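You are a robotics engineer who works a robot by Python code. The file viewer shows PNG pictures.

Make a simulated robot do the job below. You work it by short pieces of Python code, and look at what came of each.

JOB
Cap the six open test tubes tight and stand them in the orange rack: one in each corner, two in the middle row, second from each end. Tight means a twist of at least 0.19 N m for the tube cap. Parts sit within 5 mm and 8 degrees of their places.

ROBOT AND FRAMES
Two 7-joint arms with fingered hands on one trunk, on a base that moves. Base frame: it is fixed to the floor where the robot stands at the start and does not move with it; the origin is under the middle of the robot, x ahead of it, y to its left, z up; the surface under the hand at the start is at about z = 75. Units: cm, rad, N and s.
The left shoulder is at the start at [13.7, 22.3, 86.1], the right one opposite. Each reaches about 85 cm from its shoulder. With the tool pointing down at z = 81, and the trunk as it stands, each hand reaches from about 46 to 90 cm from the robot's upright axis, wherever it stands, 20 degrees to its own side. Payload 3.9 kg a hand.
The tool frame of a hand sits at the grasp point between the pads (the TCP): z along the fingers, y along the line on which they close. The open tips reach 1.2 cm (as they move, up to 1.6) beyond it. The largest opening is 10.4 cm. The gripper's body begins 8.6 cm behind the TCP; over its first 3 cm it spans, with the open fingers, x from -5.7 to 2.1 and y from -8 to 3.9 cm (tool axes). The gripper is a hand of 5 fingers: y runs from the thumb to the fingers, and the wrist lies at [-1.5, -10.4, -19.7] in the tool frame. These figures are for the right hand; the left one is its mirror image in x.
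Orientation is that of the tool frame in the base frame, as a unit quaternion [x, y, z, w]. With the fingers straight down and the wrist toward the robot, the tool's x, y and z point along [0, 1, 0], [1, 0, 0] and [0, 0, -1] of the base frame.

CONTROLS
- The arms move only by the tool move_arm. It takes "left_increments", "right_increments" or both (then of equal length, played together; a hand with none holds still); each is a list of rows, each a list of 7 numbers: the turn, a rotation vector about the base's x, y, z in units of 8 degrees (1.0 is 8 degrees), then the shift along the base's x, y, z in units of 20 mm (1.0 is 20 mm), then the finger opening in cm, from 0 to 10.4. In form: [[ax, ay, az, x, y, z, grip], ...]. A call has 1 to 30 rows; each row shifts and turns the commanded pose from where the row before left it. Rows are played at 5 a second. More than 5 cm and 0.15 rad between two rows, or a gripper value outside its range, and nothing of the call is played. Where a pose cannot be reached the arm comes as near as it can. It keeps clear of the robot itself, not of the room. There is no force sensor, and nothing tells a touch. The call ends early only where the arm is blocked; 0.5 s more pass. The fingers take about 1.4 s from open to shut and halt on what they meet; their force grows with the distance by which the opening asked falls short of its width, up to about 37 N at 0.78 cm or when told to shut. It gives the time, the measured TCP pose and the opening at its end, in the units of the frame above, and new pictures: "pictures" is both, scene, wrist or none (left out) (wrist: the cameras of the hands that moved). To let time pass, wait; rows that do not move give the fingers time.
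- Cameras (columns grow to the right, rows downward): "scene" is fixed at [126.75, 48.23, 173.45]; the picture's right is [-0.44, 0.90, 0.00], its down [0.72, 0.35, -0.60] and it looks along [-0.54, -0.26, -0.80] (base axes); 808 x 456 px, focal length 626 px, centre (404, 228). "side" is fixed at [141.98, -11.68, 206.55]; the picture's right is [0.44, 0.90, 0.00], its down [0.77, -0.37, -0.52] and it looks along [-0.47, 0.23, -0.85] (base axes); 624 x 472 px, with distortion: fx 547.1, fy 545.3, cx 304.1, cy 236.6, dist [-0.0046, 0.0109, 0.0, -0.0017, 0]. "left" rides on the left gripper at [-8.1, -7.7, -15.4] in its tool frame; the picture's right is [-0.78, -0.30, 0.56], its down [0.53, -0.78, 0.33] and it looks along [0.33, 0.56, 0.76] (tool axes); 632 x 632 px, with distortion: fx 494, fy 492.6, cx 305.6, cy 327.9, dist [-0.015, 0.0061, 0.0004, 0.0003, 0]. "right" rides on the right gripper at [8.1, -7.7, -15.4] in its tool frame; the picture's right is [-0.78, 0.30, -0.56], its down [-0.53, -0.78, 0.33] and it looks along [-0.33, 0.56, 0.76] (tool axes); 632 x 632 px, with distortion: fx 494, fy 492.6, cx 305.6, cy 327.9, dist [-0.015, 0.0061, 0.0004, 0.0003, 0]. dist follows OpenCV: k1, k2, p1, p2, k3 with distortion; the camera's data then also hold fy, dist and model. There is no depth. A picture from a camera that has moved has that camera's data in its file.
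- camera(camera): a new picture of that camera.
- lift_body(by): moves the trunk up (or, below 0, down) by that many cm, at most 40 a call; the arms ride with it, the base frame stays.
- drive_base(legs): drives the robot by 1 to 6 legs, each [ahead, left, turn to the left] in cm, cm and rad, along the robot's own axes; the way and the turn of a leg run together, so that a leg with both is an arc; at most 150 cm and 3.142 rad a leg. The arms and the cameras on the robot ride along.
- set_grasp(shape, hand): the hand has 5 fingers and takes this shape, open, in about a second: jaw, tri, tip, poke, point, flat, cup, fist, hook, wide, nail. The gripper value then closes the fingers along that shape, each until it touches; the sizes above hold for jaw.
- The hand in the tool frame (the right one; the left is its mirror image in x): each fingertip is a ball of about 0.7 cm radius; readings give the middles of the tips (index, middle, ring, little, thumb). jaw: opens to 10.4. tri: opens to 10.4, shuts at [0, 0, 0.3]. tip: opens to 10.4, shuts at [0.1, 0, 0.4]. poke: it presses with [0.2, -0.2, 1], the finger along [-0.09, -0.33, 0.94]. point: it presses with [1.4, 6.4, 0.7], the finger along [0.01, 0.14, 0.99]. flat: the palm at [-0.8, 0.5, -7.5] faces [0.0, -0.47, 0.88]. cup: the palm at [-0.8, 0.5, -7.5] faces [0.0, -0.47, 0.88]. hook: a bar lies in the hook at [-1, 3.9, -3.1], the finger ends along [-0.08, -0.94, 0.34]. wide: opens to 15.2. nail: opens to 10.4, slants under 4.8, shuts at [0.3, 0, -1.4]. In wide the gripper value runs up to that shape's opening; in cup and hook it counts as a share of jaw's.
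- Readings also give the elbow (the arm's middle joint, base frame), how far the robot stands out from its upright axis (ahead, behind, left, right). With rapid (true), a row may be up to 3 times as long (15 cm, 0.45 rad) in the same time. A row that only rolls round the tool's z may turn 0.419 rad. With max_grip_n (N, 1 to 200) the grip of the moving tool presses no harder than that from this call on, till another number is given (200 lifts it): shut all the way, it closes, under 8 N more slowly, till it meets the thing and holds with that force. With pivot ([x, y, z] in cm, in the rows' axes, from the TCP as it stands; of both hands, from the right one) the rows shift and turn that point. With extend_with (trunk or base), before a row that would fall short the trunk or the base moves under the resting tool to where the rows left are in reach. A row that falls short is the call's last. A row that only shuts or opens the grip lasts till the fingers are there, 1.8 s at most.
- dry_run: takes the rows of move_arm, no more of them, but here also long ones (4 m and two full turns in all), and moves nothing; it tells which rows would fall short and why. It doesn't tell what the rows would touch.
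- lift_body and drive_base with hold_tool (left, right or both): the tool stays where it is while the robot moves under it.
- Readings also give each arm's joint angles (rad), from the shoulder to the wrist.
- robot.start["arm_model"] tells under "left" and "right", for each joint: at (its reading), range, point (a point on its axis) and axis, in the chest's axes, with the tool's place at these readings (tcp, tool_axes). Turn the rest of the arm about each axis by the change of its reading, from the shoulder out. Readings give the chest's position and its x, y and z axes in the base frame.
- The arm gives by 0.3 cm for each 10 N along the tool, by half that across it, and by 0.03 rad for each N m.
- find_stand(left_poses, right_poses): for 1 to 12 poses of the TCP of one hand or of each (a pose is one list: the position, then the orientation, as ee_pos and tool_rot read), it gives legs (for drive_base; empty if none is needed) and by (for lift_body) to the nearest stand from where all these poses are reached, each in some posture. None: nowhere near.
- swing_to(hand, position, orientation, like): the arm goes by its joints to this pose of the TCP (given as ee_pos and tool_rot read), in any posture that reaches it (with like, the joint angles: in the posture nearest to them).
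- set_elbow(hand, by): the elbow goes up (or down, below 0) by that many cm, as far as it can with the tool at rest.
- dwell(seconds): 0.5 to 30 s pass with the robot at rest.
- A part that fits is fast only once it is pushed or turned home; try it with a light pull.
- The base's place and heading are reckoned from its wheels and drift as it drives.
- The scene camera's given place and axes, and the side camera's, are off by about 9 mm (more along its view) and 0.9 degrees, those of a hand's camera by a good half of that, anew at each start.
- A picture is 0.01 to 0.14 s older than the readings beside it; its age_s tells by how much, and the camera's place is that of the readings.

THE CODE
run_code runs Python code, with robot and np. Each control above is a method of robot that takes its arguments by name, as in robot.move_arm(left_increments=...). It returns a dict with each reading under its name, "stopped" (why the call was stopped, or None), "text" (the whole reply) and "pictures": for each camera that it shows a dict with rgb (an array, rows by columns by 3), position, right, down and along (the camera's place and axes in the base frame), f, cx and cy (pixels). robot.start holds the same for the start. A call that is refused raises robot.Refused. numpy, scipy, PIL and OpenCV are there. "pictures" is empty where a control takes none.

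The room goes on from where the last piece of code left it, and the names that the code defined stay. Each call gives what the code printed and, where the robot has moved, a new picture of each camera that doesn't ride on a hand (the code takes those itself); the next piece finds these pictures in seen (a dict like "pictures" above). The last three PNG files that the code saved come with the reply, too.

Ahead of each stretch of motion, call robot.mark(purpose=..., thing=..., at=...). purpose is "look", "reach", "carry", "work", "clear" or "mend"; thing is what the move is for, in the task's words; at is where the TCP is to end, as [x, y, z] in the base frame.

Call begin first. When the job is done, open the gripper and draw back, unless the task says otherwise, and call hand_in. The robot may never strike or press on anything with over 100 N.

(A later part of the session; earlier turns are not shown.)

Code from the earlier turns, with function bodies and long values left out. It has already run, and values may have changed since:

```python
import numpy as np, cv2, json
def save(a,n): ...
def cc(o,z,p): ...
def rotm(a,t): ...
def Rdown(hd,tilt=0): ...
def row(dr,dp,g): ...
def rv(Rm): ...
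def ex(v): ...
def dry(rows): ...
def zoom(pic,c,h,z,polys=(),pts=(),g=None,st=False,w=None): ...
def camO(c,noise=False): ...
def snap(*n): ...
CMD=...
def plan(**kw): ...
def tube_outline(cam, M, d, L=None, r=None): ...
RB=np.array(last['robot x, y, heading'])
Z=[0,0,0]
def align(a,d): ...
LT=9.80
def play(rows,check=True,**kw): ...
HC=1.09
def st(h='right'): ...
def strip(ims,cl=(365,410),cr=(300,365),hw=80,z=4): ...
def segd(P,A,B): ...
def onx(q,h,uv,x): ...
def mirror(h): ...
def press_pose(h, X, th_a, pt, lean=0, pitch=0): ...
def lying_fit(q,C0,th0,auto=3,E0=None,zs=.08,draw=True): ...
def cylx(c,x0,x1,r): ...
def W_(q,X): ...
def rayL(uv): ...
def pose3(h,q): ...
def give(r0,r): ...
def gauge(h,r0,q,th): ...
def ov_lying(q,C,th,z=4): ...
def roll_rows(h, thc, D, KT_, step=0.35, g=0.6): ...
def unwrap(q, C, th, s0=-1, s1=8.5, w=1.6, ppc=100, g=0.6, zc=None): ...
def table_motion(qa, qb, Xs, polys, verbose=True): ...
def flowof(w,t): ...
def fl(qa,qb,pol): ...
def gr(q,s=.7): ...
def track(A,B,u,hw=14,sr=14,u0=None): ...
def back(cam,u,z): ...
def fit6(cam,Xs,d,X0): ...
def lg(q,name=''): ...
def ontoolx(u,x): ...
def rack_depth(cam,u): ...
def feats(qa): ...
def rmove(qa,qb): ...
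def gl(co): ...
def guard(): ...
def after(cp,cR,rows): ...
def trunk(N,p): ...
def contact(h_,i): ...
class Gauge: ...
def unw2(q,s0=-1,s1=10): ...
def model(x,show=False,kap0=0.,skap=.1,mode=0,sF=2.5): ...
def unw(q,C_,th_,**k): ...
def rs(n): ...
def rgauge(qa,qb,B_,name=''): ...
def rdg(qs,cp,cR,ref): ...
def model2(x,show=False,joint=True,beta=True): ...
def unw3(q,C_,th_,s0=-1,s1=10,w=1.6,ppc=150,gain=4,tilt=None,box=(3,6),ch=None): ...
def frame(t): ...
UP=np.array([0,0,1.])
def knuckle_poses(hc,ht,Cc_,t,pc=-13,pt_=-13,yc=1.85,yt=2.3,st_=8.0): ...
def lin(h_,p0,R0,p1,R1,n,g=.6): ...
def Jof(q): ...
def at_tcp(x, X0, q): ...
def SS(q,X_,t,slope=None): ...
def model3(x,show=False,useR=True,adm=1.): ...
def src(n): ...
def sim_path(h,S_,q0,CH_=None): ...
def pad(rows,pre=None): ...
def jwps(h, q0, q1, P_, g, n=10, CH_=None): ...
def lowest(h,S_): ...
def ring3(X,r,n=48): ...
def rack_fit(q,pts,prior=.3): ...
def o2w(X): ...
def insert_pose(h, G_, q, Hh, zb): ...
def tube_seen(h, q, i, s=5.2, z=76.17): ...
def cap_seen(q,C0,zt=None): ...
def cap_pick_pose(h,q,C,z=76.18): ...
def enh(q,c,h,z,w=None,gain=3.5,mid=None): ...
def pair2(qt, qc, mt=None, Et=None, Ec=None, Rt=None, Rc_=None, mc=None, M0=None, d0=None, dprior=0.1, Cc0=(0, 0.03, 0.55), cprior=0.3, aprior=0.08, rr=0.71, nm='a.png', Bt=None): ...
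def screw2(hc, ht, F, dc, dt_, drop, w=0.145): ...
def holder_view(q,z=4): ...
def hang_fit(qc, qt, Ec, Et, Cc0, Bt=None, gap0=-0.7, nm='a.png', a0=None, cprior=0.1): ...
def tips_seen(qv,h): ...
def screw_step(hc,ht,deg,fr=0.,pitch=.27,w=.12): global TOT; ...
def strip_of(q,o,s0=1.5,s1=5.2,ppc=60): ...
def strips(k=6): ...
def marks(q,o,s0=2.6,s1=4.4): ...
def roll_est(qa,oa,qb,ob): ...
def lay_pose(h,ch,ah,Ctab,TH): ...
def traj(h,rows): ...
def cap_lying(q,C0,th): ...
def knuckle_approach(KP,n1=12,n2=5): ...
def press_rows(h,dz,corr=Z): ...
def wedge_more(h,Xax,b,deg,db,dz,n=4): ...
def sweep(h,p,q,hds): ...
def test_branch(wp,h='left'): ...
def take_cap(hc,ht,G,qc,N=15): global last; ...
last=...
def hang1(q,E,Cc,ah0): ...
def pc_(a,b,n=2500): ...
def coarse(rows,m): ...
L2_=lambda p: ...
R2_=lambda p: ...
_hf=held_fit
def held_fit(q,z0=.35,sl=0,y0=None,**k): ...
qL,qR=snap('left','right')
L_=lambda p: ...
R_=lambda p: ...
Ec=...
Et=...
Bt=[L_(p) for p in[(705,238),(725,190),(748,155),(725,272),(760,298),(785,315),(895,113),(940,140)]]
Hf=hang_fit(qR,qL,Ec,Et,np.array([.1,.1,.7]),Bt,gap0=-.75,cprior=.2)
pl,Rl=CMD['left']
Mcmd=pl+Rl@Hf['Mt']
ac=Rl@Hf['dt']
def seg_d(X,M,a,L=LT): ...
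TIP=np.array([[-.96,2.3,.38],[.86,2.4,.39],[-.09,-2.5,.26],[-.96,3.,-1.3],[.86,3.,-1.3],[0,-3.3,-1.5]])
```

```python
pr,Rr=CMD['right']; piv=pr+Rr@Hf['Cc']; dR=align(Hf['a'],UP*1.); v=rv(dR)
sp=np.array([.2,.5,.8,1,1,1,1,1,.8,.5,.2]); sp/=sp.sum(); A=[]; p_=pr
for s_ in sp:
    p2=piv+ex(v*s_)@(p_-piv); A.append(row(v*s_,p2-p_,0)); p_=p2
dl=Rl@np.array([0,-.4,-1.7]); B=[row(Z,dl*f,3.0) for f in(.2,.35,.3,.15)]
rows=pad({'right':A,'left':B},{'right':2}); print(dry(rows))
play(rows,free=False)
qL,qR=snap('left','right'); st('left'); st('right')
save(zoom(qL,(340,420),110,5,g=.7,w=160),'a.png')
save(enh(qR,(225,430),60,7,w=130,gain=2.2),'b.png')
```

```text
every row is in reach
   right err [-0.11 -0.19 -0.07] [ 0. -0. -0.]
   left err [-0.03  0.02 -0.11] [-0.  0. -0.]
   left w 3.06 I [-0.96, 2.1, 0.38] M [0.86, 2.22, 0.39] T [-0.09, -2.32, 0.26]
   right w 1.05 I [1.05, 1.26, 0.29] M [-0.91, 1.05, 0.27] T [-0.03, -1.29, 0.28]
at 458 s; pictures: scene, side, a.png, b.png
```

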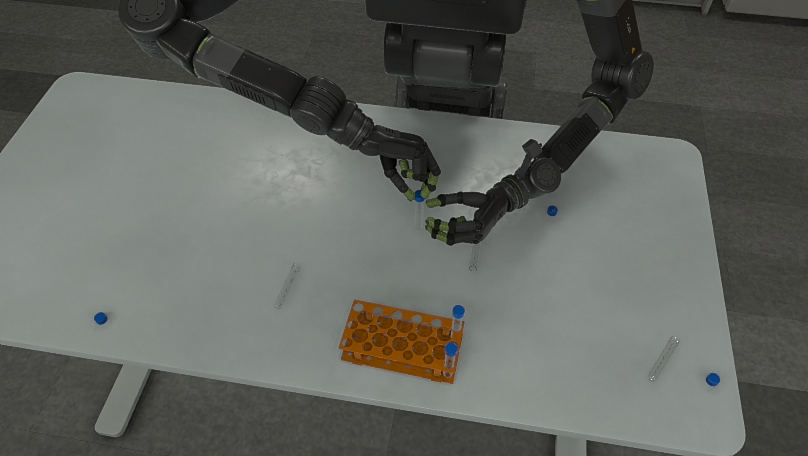

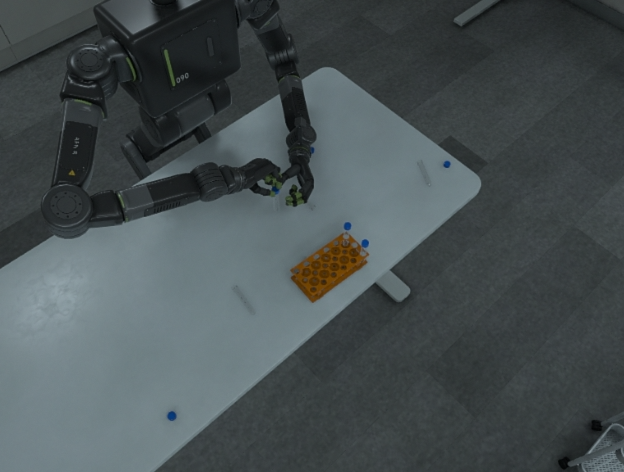

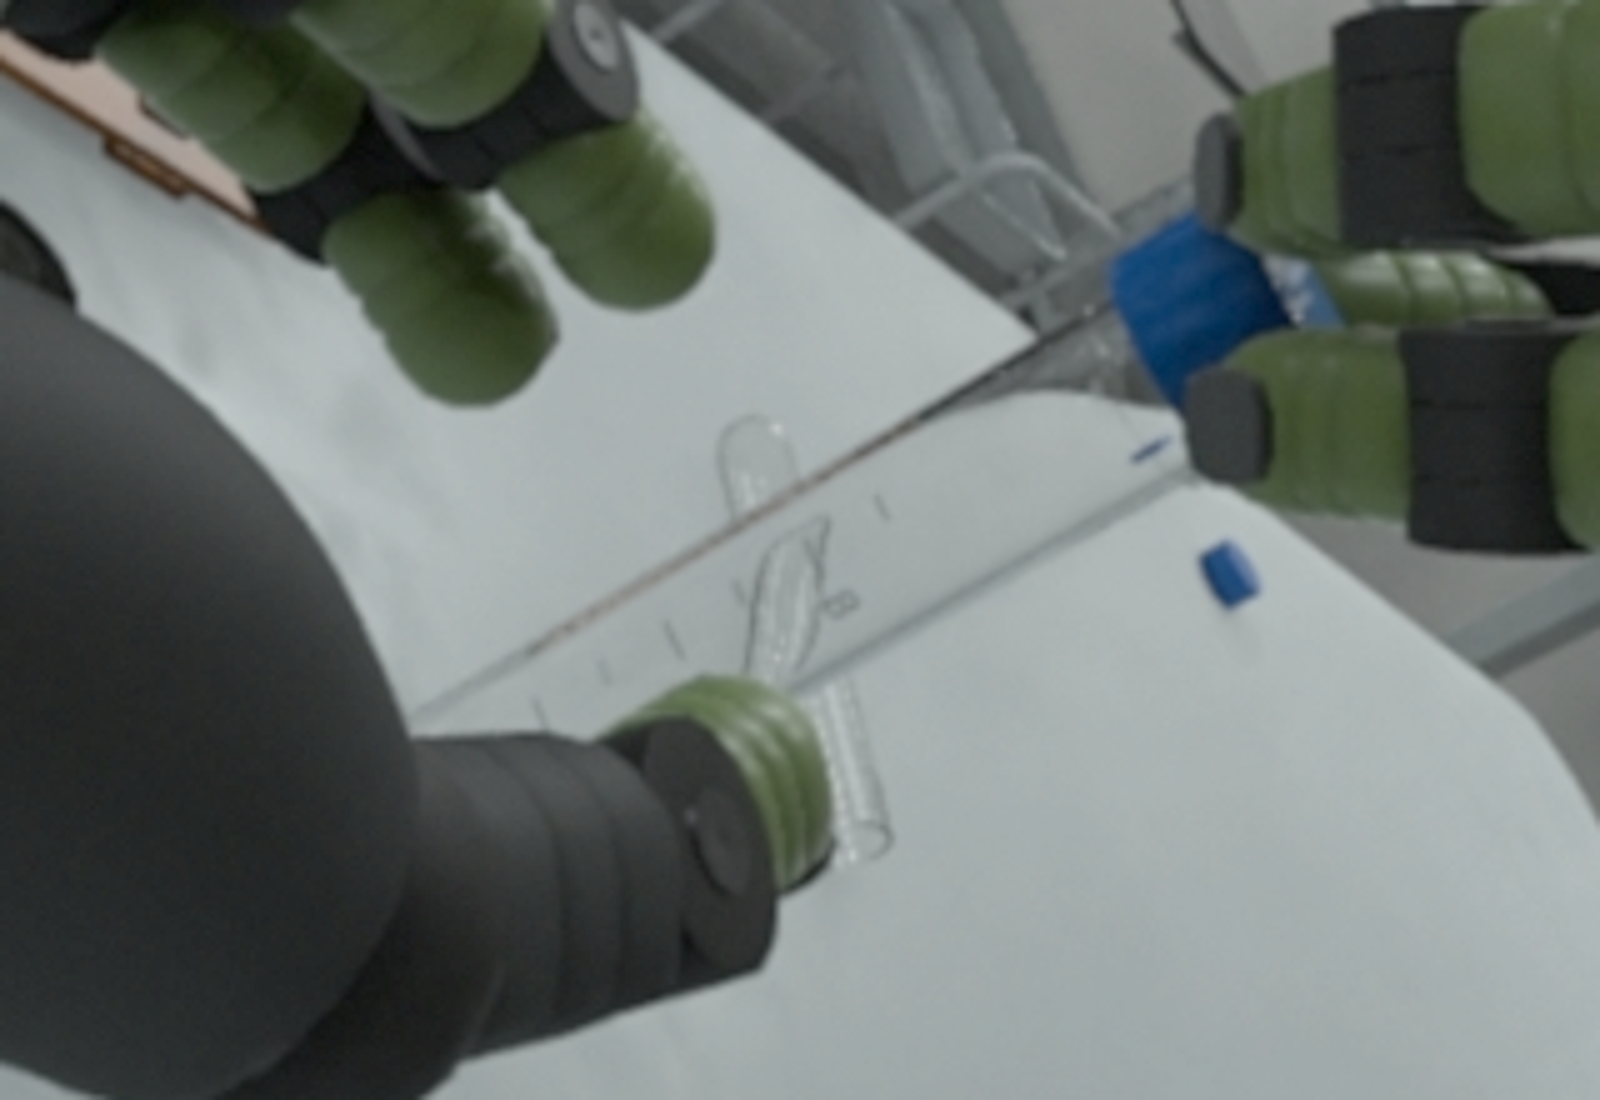

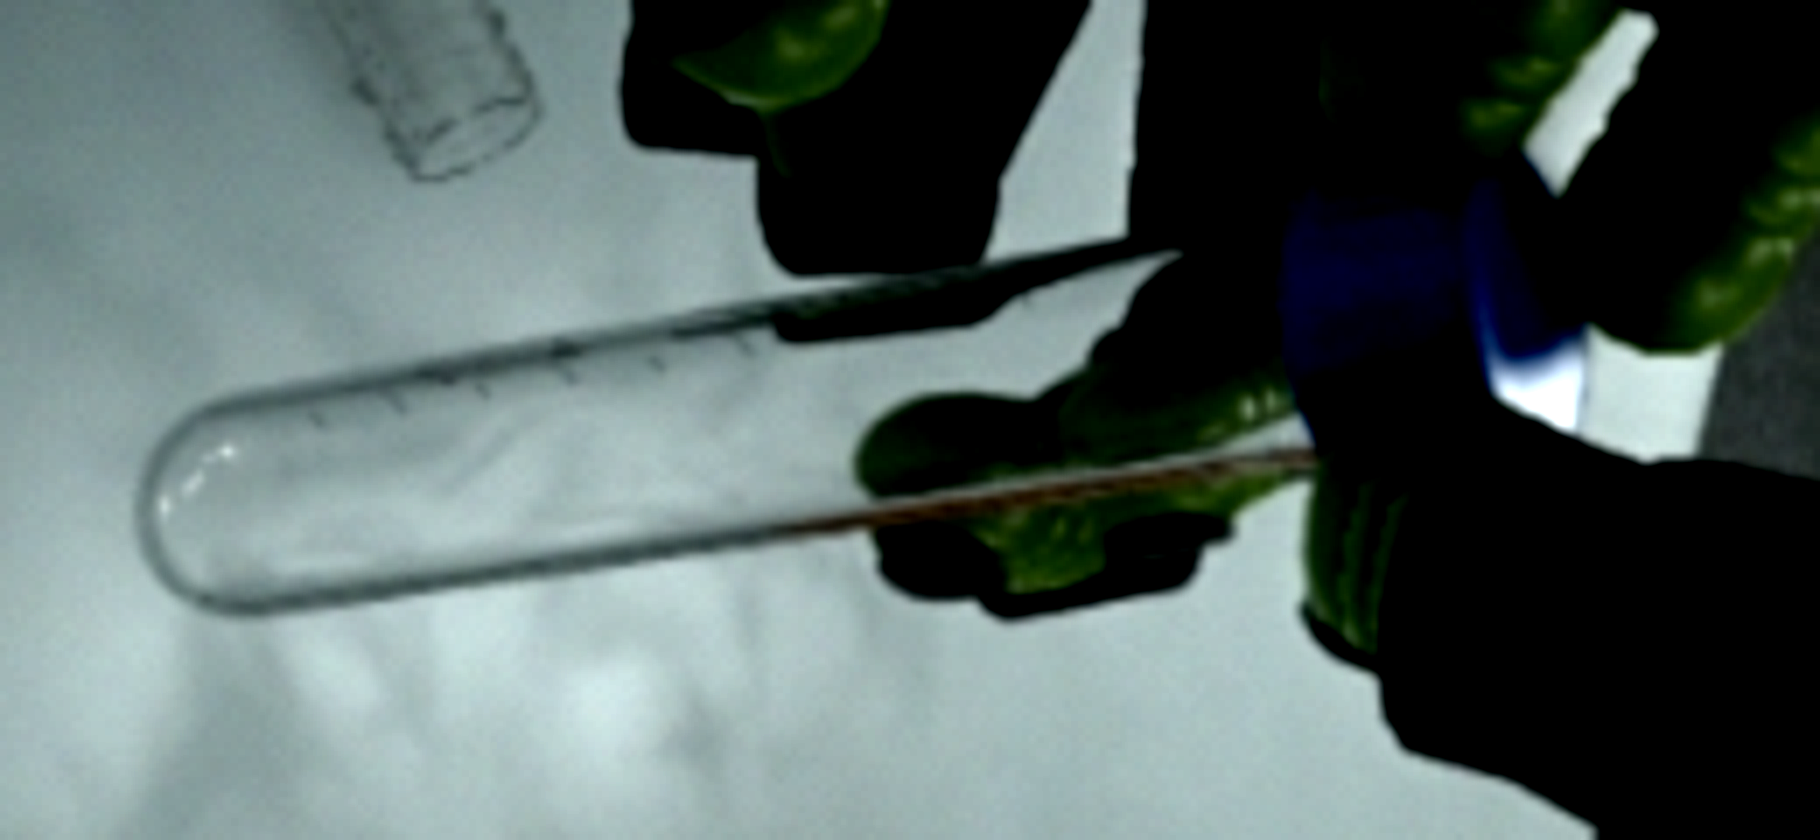

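```python
L_=lambda p:cc((180,310),5,p)
Ec=[R_(p) for p in[(1120,237),(700,312),(400,366),(240,395),(170,440),(137,515),(170,588),(250,617),(550,576),(850,530),(1280,470)]]
Et=[L_(p) for p in[(420,708),(600,603),(800,483),(1000,362),(1100,300),(810,690),(1000,585),(1180,485)]]
Bt=[L_(p) for p in[(1112,270),(1150,238),(1188,213),(1117,312),(1145,360),(1175,403),(1315,268),(1340,318)]]
Hf=hang_fit(qR,qL,Ec,Et,Hf['Cc'],Bt,gap0=-.8,cprior=.1)
pl,Rl=CMD['left']; Mcmd=pl+Rl@Hf['Mt']; ac=Rl@Hf['dt']
Rg=align(-Rl[:,0],ac)@Rl; pg=Mcmd-ac*5.05-Rg@np.array([0,-.12,.15]); print(Rl.T@(pg-pl),np.degrees(rv(Rg@Rl.T)))
rows,S=plan(v=.8,w=.08,smooth=1,left=[(pg,Rg,3.0)])
TIP=np.array([[-.96,2.1,.38],[.86,2.2,.39],[-.09,-2.32,.26]])
cl=[min(seg_d(p+R_2@t,Mcmd,ac) for t in TIP)-1.48 for p,R_2 in traj('left',rows)]; print(np.round(cl,2))
if min(cl)>.3:
    play(rows,free=False); qL,qR=snap('left','right')
    o=held_fit(qL,z0=.15,y0=-.12); print(o['z'],o['sl'])
    save(np.hstack([zoom(qL,(360,400),80,5,tube_outline(camO(qL),o['M'],o['d'],r=.78)[:1],g=.7,w=110),zoom(qR,(225,430),80,5,w=90,g=.7)]),'b.png')
```

```text
cap [63.31 20.57 90.89] a [-0.    0.01  1.  ] gap -0.85 in cap hand [0.07 0.24 0.94] [-0.48  0.24 -0.84] 
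in holder: mouth [-4.73 -0.34  2.36] [-1.    0.   -0.01] axis at x=0 [ 0.   -0.35  2.41] off [-0.05  0.09 -0.04] cost 9.9/64
[ 0.32 -0.23  2.26] [-0.5  -0.14  0.  ]
[1.43 1.   0.74 0.72]
   left err [ 0.04 -0.07 -0.11] [-0. -0.  0.]
0.43181695121435526 -0.020105750173002503
at 459 s; pictures: scene, side, a.png, b.png
```

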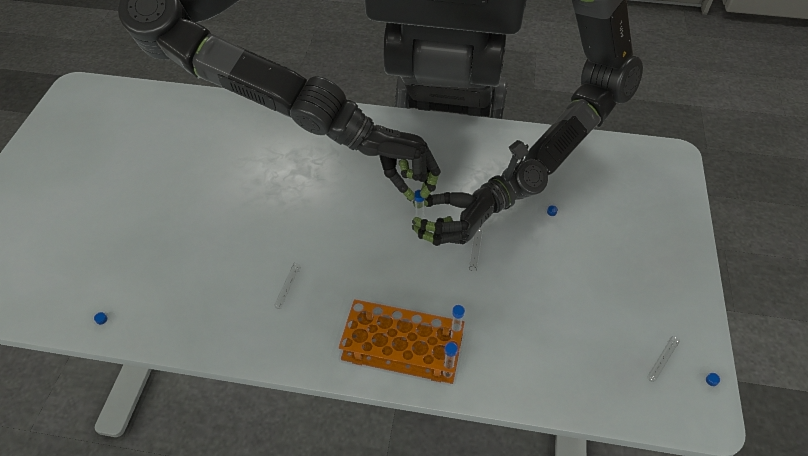

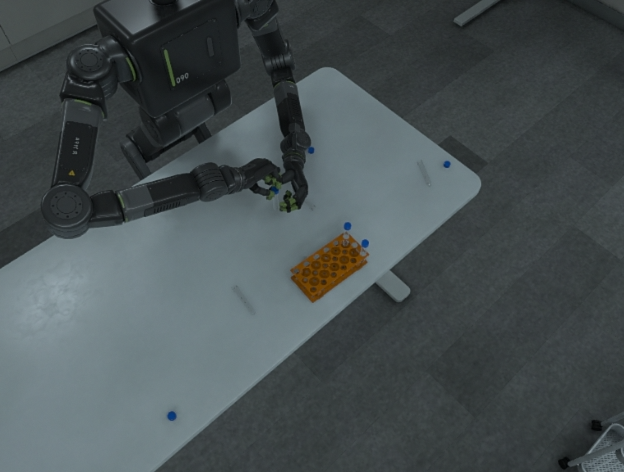

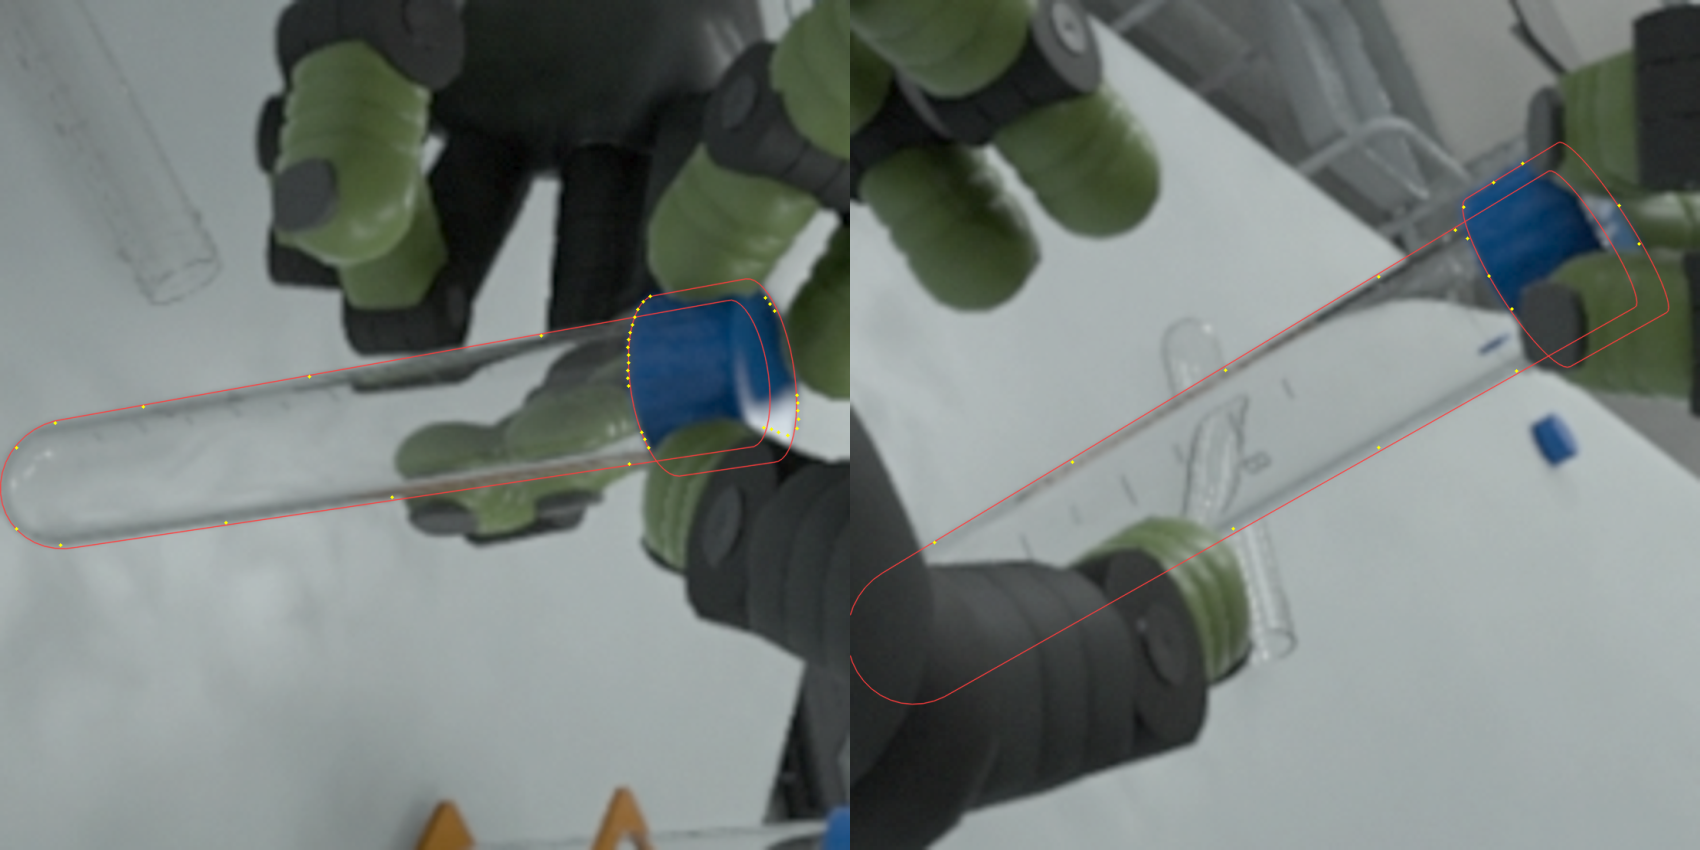

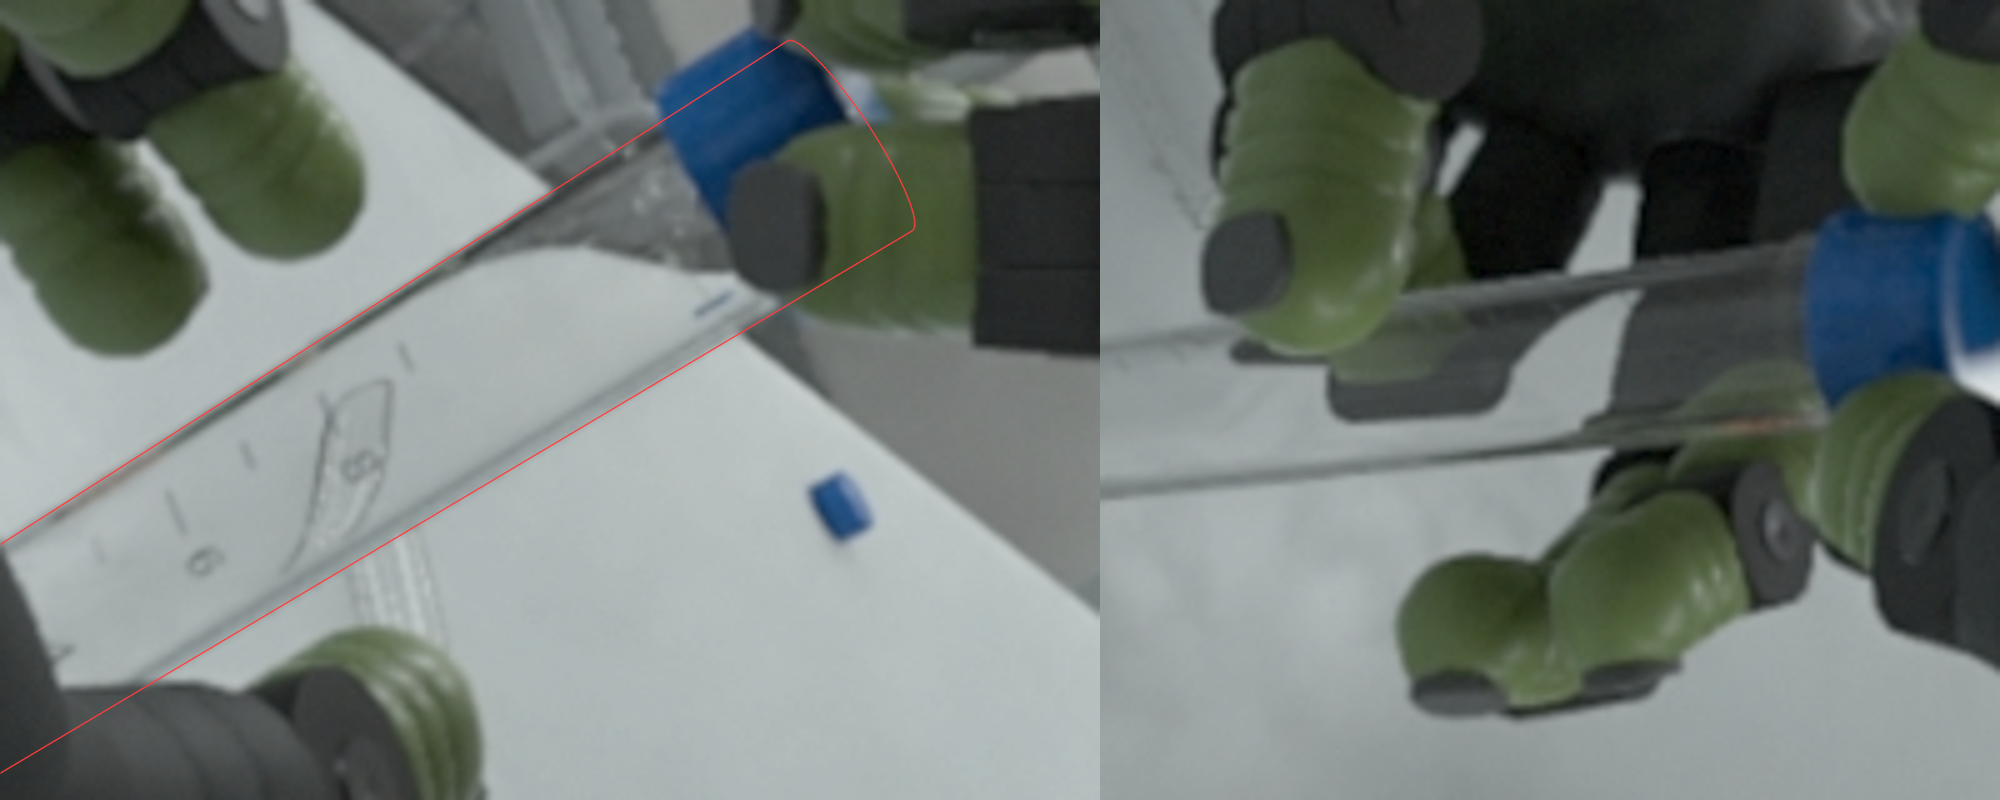

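```python
L_=lambda p:cc((250,320),5,p)
Et=[L_(p) for p in[(50,513),(250,386),(450,260),(640,133),(150,680),(350,560),(560,432),(760,312)]]
Bt=[L_(p) for p in[(657,100),(690,68),(740,35),(668,140),(695,185),(722,225),(870,75),(888,115)]]
Hf2=hang_fit(qR,qL,Ec,Et,Hf['Cc'],Bt,gap0=-.85,cprior=.05)
save(zoom(qR,(215,430),80,7,tips_seen(qR,'left'),w=100,g=.7),'b.png')
```

```text
cap [63.29 20.52 90.83] a [-0.    0.02  1.  ] gap -1.00 in cap hand [0.14 0.22 0.97] [-0.49  0.25 -0.84] 
in holder: mouth [-5.19 -0.19  0.14] [-1.    0.01 -0.01] axis at x=0 [ 0.   -0.23  0.17] off [-0.1   0.18 -0.02] cost 16.7/67
at 459 s; pictures: a.png, b.png
```

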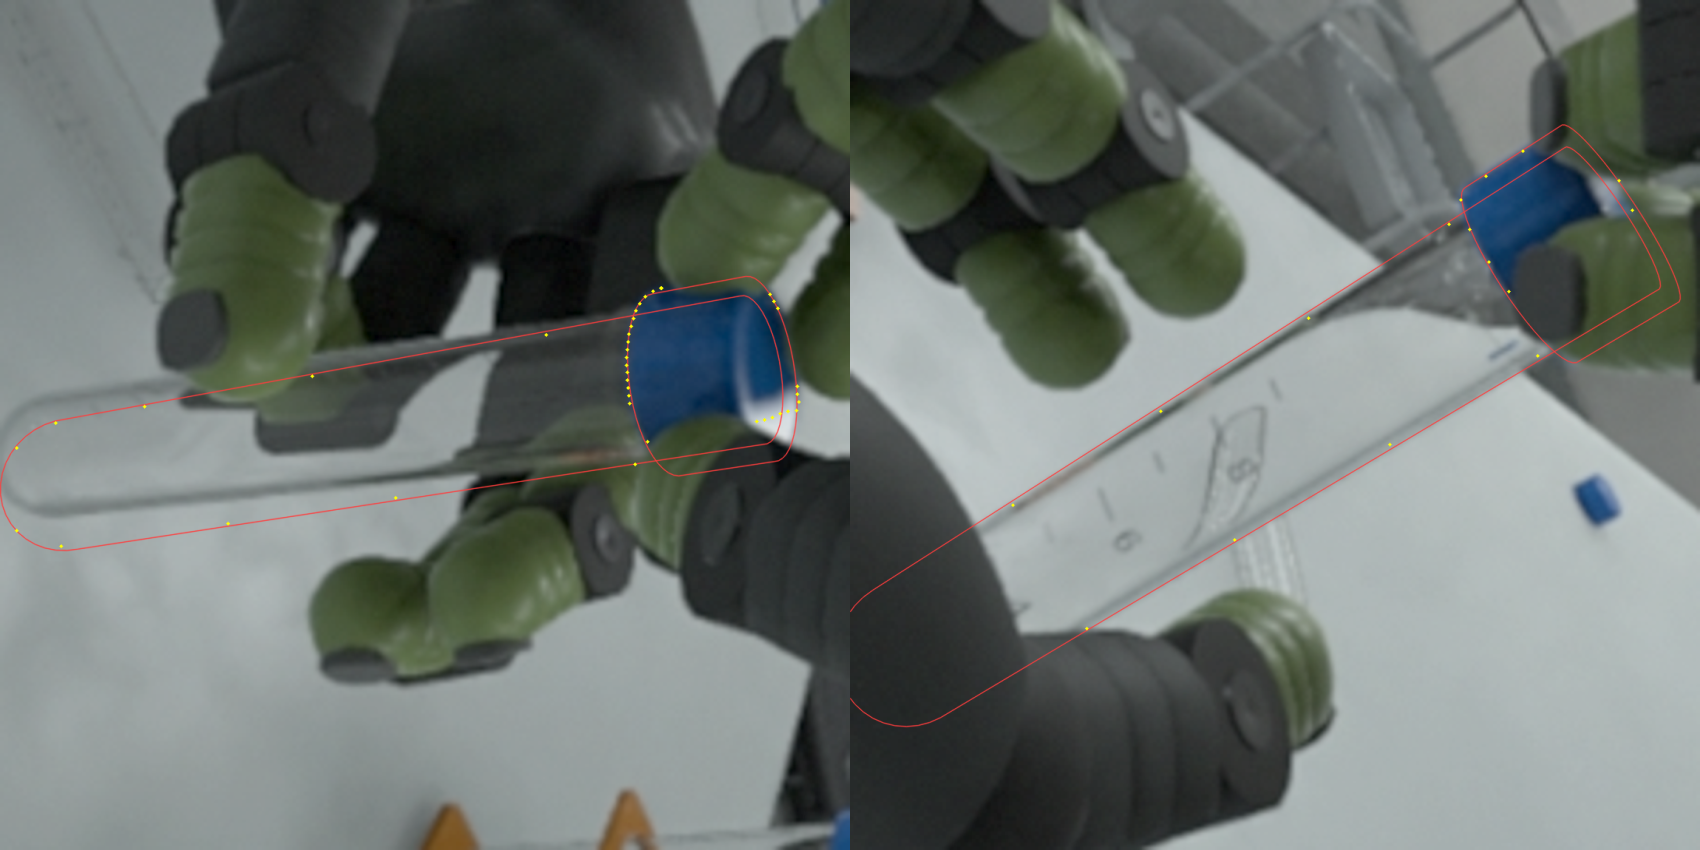

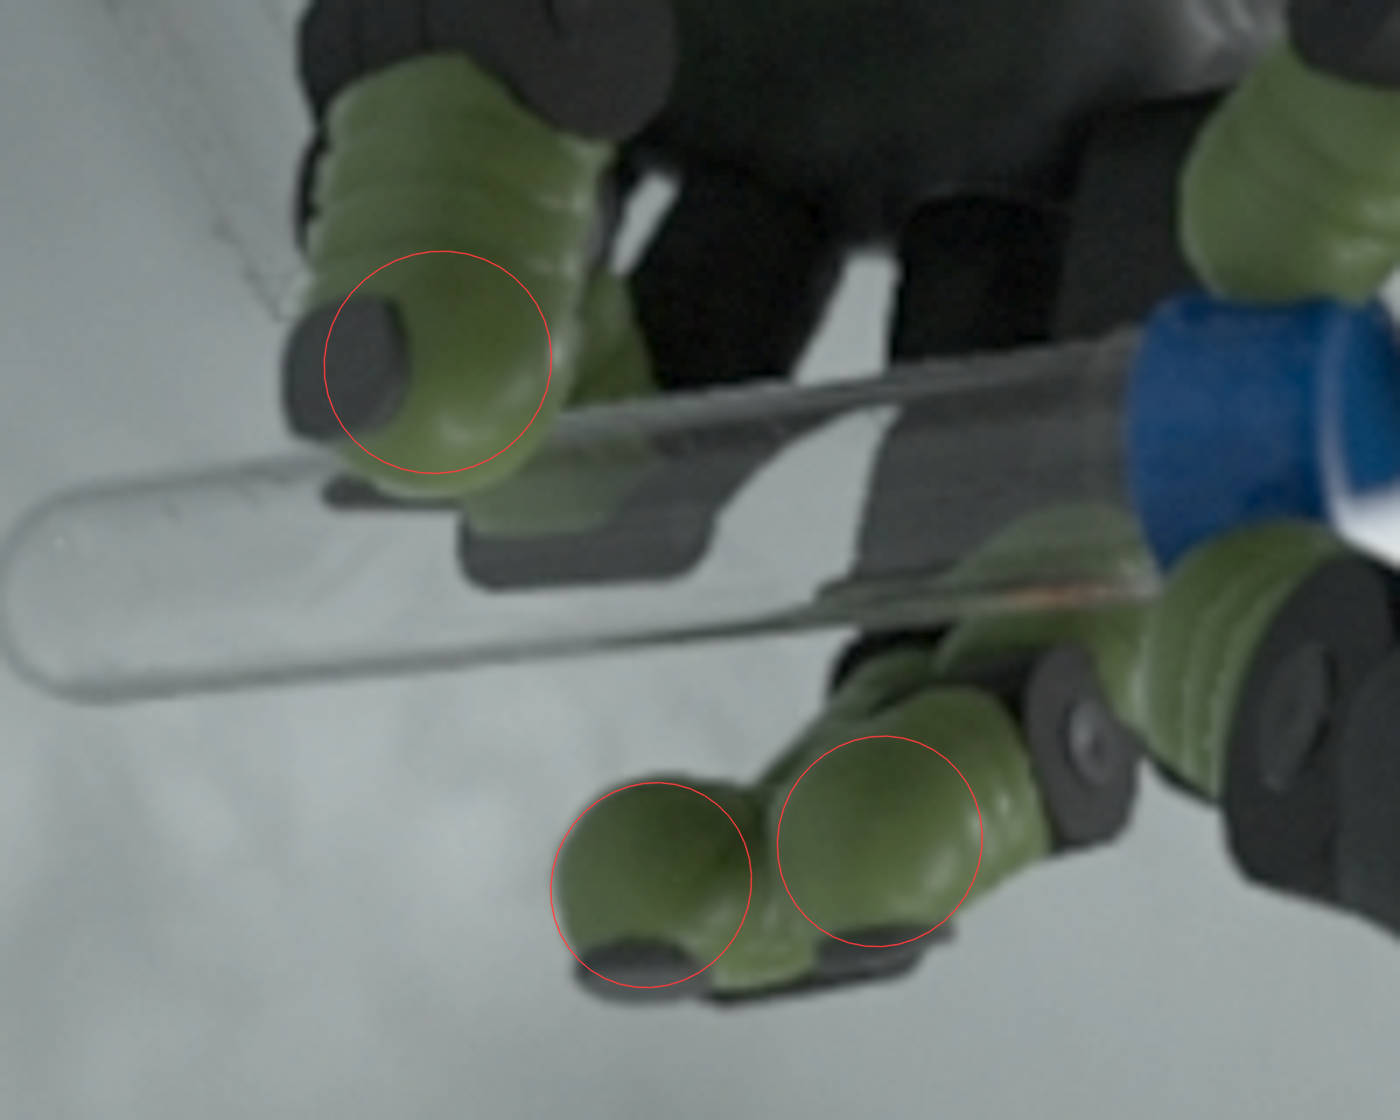

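```python
R3_=lambda p:cc((115,350),7,p)
Ec=[R3_(p) for p in[(1110,338),(850,373),(600,408),(280,455),(80,485),(25,525),(-1,595),(30,675),(100,706),(400,677),(750,640)]]
Hf2=hang_fit(qR,qL,Ec,Et,Hf['Cc'],Bt,gap0=-.85,cprior=.08)
```

```text
cap [63.27 20.5  90.84] a [ 0.03 -0.01  1.  ] gap -0.94 in cap hand [0.16 0.22 0.95] [-0.5   0.21 -0.84] 
in holder: mouth [-5.11 -0.18  0.14] [-1.    0.03  0.03] axis at x=0 [ 0.   -0.33 -0.01] off [-0.12  0.16 -0.  ] cost 14.7/67
at 459 s; pictures: a.png
```

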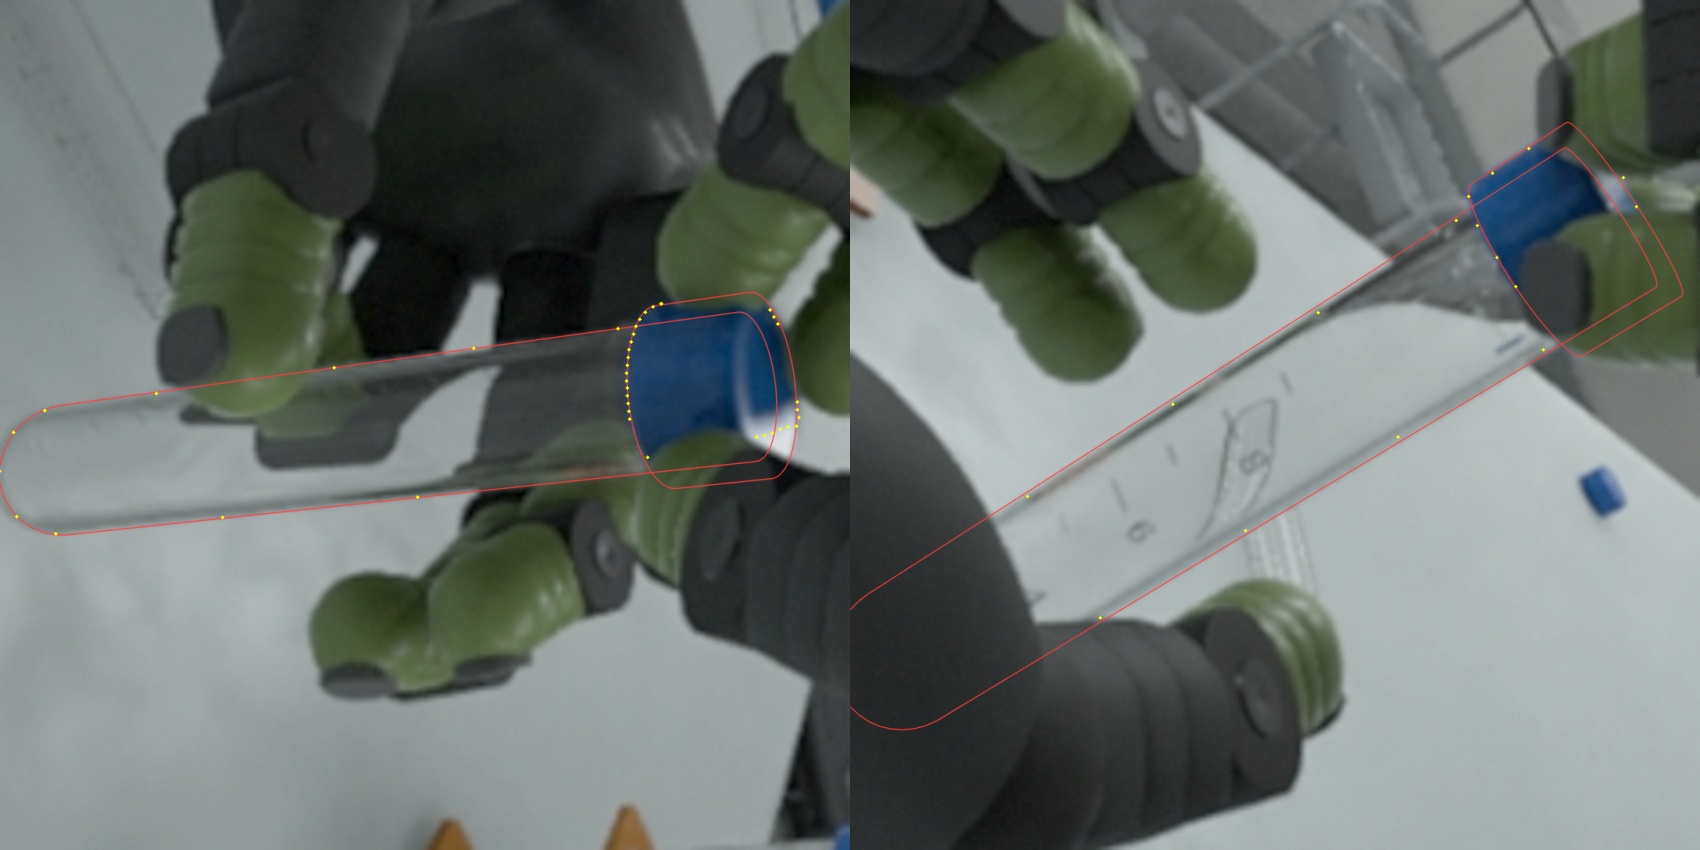

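```python
pl,Rl=CMD['left']
play({'left':[row(Z,Rl@np.array([0,-.14,-.24]),2.3)]},free=False)
play({'left':[row(Z,Z,0)]},free=False,max_grip_n=7); last=robot.dwell(seconds=.6); st('left'); st('right')
qL,qR=snap('left','right'); o=held_fit(qL,z0=.25); print(o['z'],o['sl'])
save(np.hstack([zoom(qL,(360,400),80,5,tube_outline(camO(qL),o['M'],o['d'],r=.78)[:1],g=.7,w=100),zoom(qR,(215,430),80,5,w=100,g=.7)]),'b.png')
```

```text
left err [ 0.07 -0.08 -0.  ] [-0. -0.  0.]
   left err [ 0.08 -0.1   0.04] [-0. -0.  0.]
   left w 0.86 I [-0.9, 1.14, 0.53] M [0.88, 1.27, 0.43] T [0.04, -1.38, 0.29]
   right w 0.99 I [0.98, 1.24, 0.34] M [-0.79, 1.08, 0.34] T [-0.03, -1.25, 0.28]
-0.10120779727782572 0.013174552837423288
at 461 s; pictures: scene, side, b.png
```

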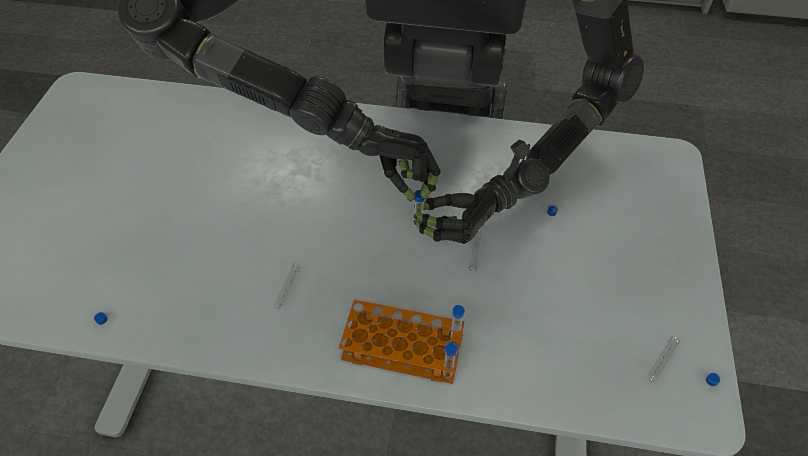

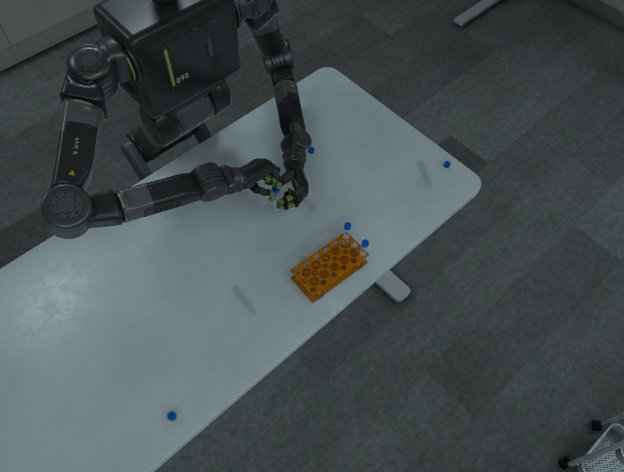

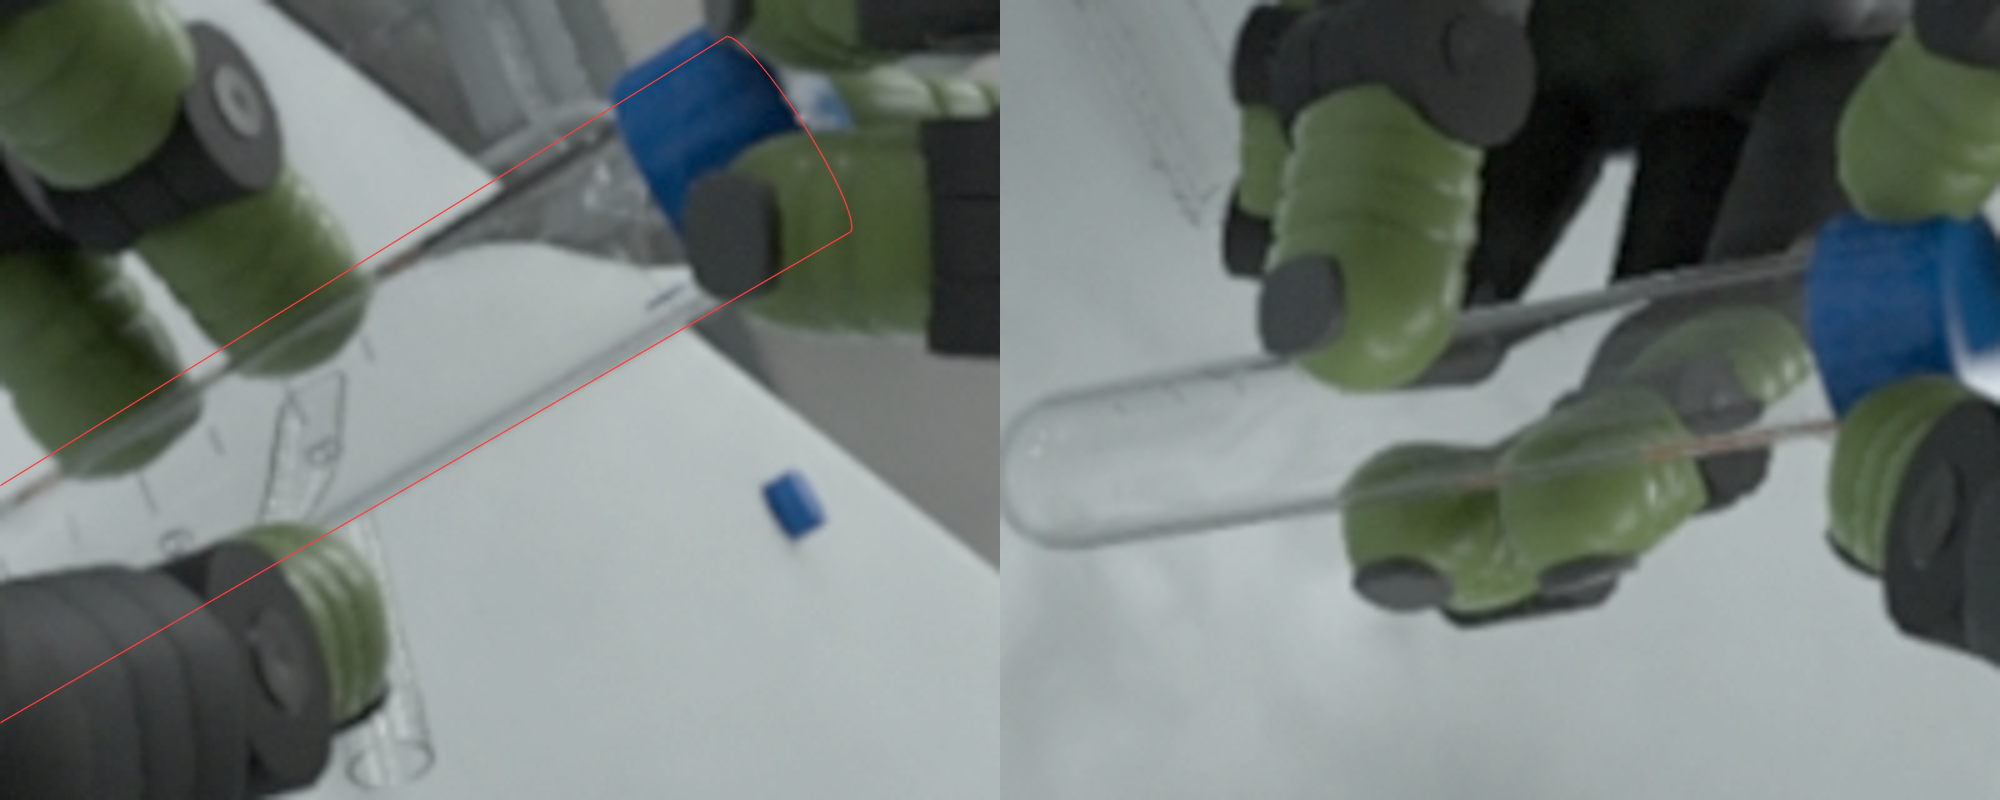

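```python
def held_fit(q,z0=.35,sl=0,y0=None,**k):
    if y0 is None:
        t=np.array(q['state'][q['name']+'_fingertips']); y0=((t[0,1]+t[1,1])/2+t[4,1])/2
    o=_hf(q,z0=z0,sl=sl,y0=y0,**k)
    if o: o['y0']=y0
    return o
R3_=lambda p:cc((115,350),5,(p[0]-1000,p[1])); L_=lambda p:cc((260,320),5,p)
Ec=[R3_(p) for p in[(1790,250),(1600,288),(1470,313),(1200,365),(1060,395),(1015,425),(1001,475),(1020,525),(1075,551),(1300,513),(1600,468),(1820,432)]]
Et=[L_(p) for p in[(20,485),(220,362),(420,240),(600,122),(340,512),(500,425),(690,315)]]
Bt=[L_(p) for p in[(611,95),(650,58),(700,28),(622,135),(650,185),(678,228),(835,85),(851,122)]]
Hf2=hang_fit(qR,qL,Ec,Et,Hf['Cc'],Bt,gap0=-.85,cprior=.08)
pl,Rl=CMD['left']; pr,Rr=CMD['right']
Cn=pl+Rl@(Hf2['Mt']+Hf2['dt']*(HC/2+Hf2['gap'])); an=Rl@Hf2['dt']; print(Cn,an)
Rn=align(UP*1.,an)@Rdown(RB[2]-np.radians(170))
Rmid=ex(rv(Rn@Rr.T)*.45)@Rr
p1=pr-Rr[:,2]*1.3
r1,S=plan(start={'right':(p1,Rr)},v=1.3,w=.13,smooth=1,right=[(Cn+an*3.0-Rr[:,2]*.4,Rmid,3.3),(Cn+an*2.7,Rn,3.3)])
rows={'right':[row(Z,(p1-pr)*f,3.3) for f in(.05,.35,.6)]+[r[:6]+[3.3] for r in r1['right']]}
TIP=np.array([[.96,2.3,.38],[-.86,2.3,.39],[0,-2.4,.26]])
print(len(rows['right']),dry(rows),np.round([min(seg_d(p+R_2@t,Cn,an) for t in TIP) for p,R_2 in traj('right',rows)],1))
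```

```text
cap [63.3  20.54 90.85] a [-0.01  0.02  1.  ] gap -0.91 in cap hand [0.12 0.24 0.95] [-0.48  0.25 -0.84] 
in holder: mouth [-5.08 -0.05  0.35] [-1.   -0.   -0.01] axis at x=0 [ 0.   -0.03  0.38] off [-0.11  0.12 -0.01] cost 16.4/67
[63.32 20.42 90.93] [-0.01  0.02  1.  ]
17 every row is in reach [2.4 2.4 2.6 2.9 3.  3.1 3.2 3.4 3.5 3.7 3.7 3.6 3.6 3.5 3.5 3.4 3.4 3.4]
at 461 s; pictures: scene, side, a.png
```

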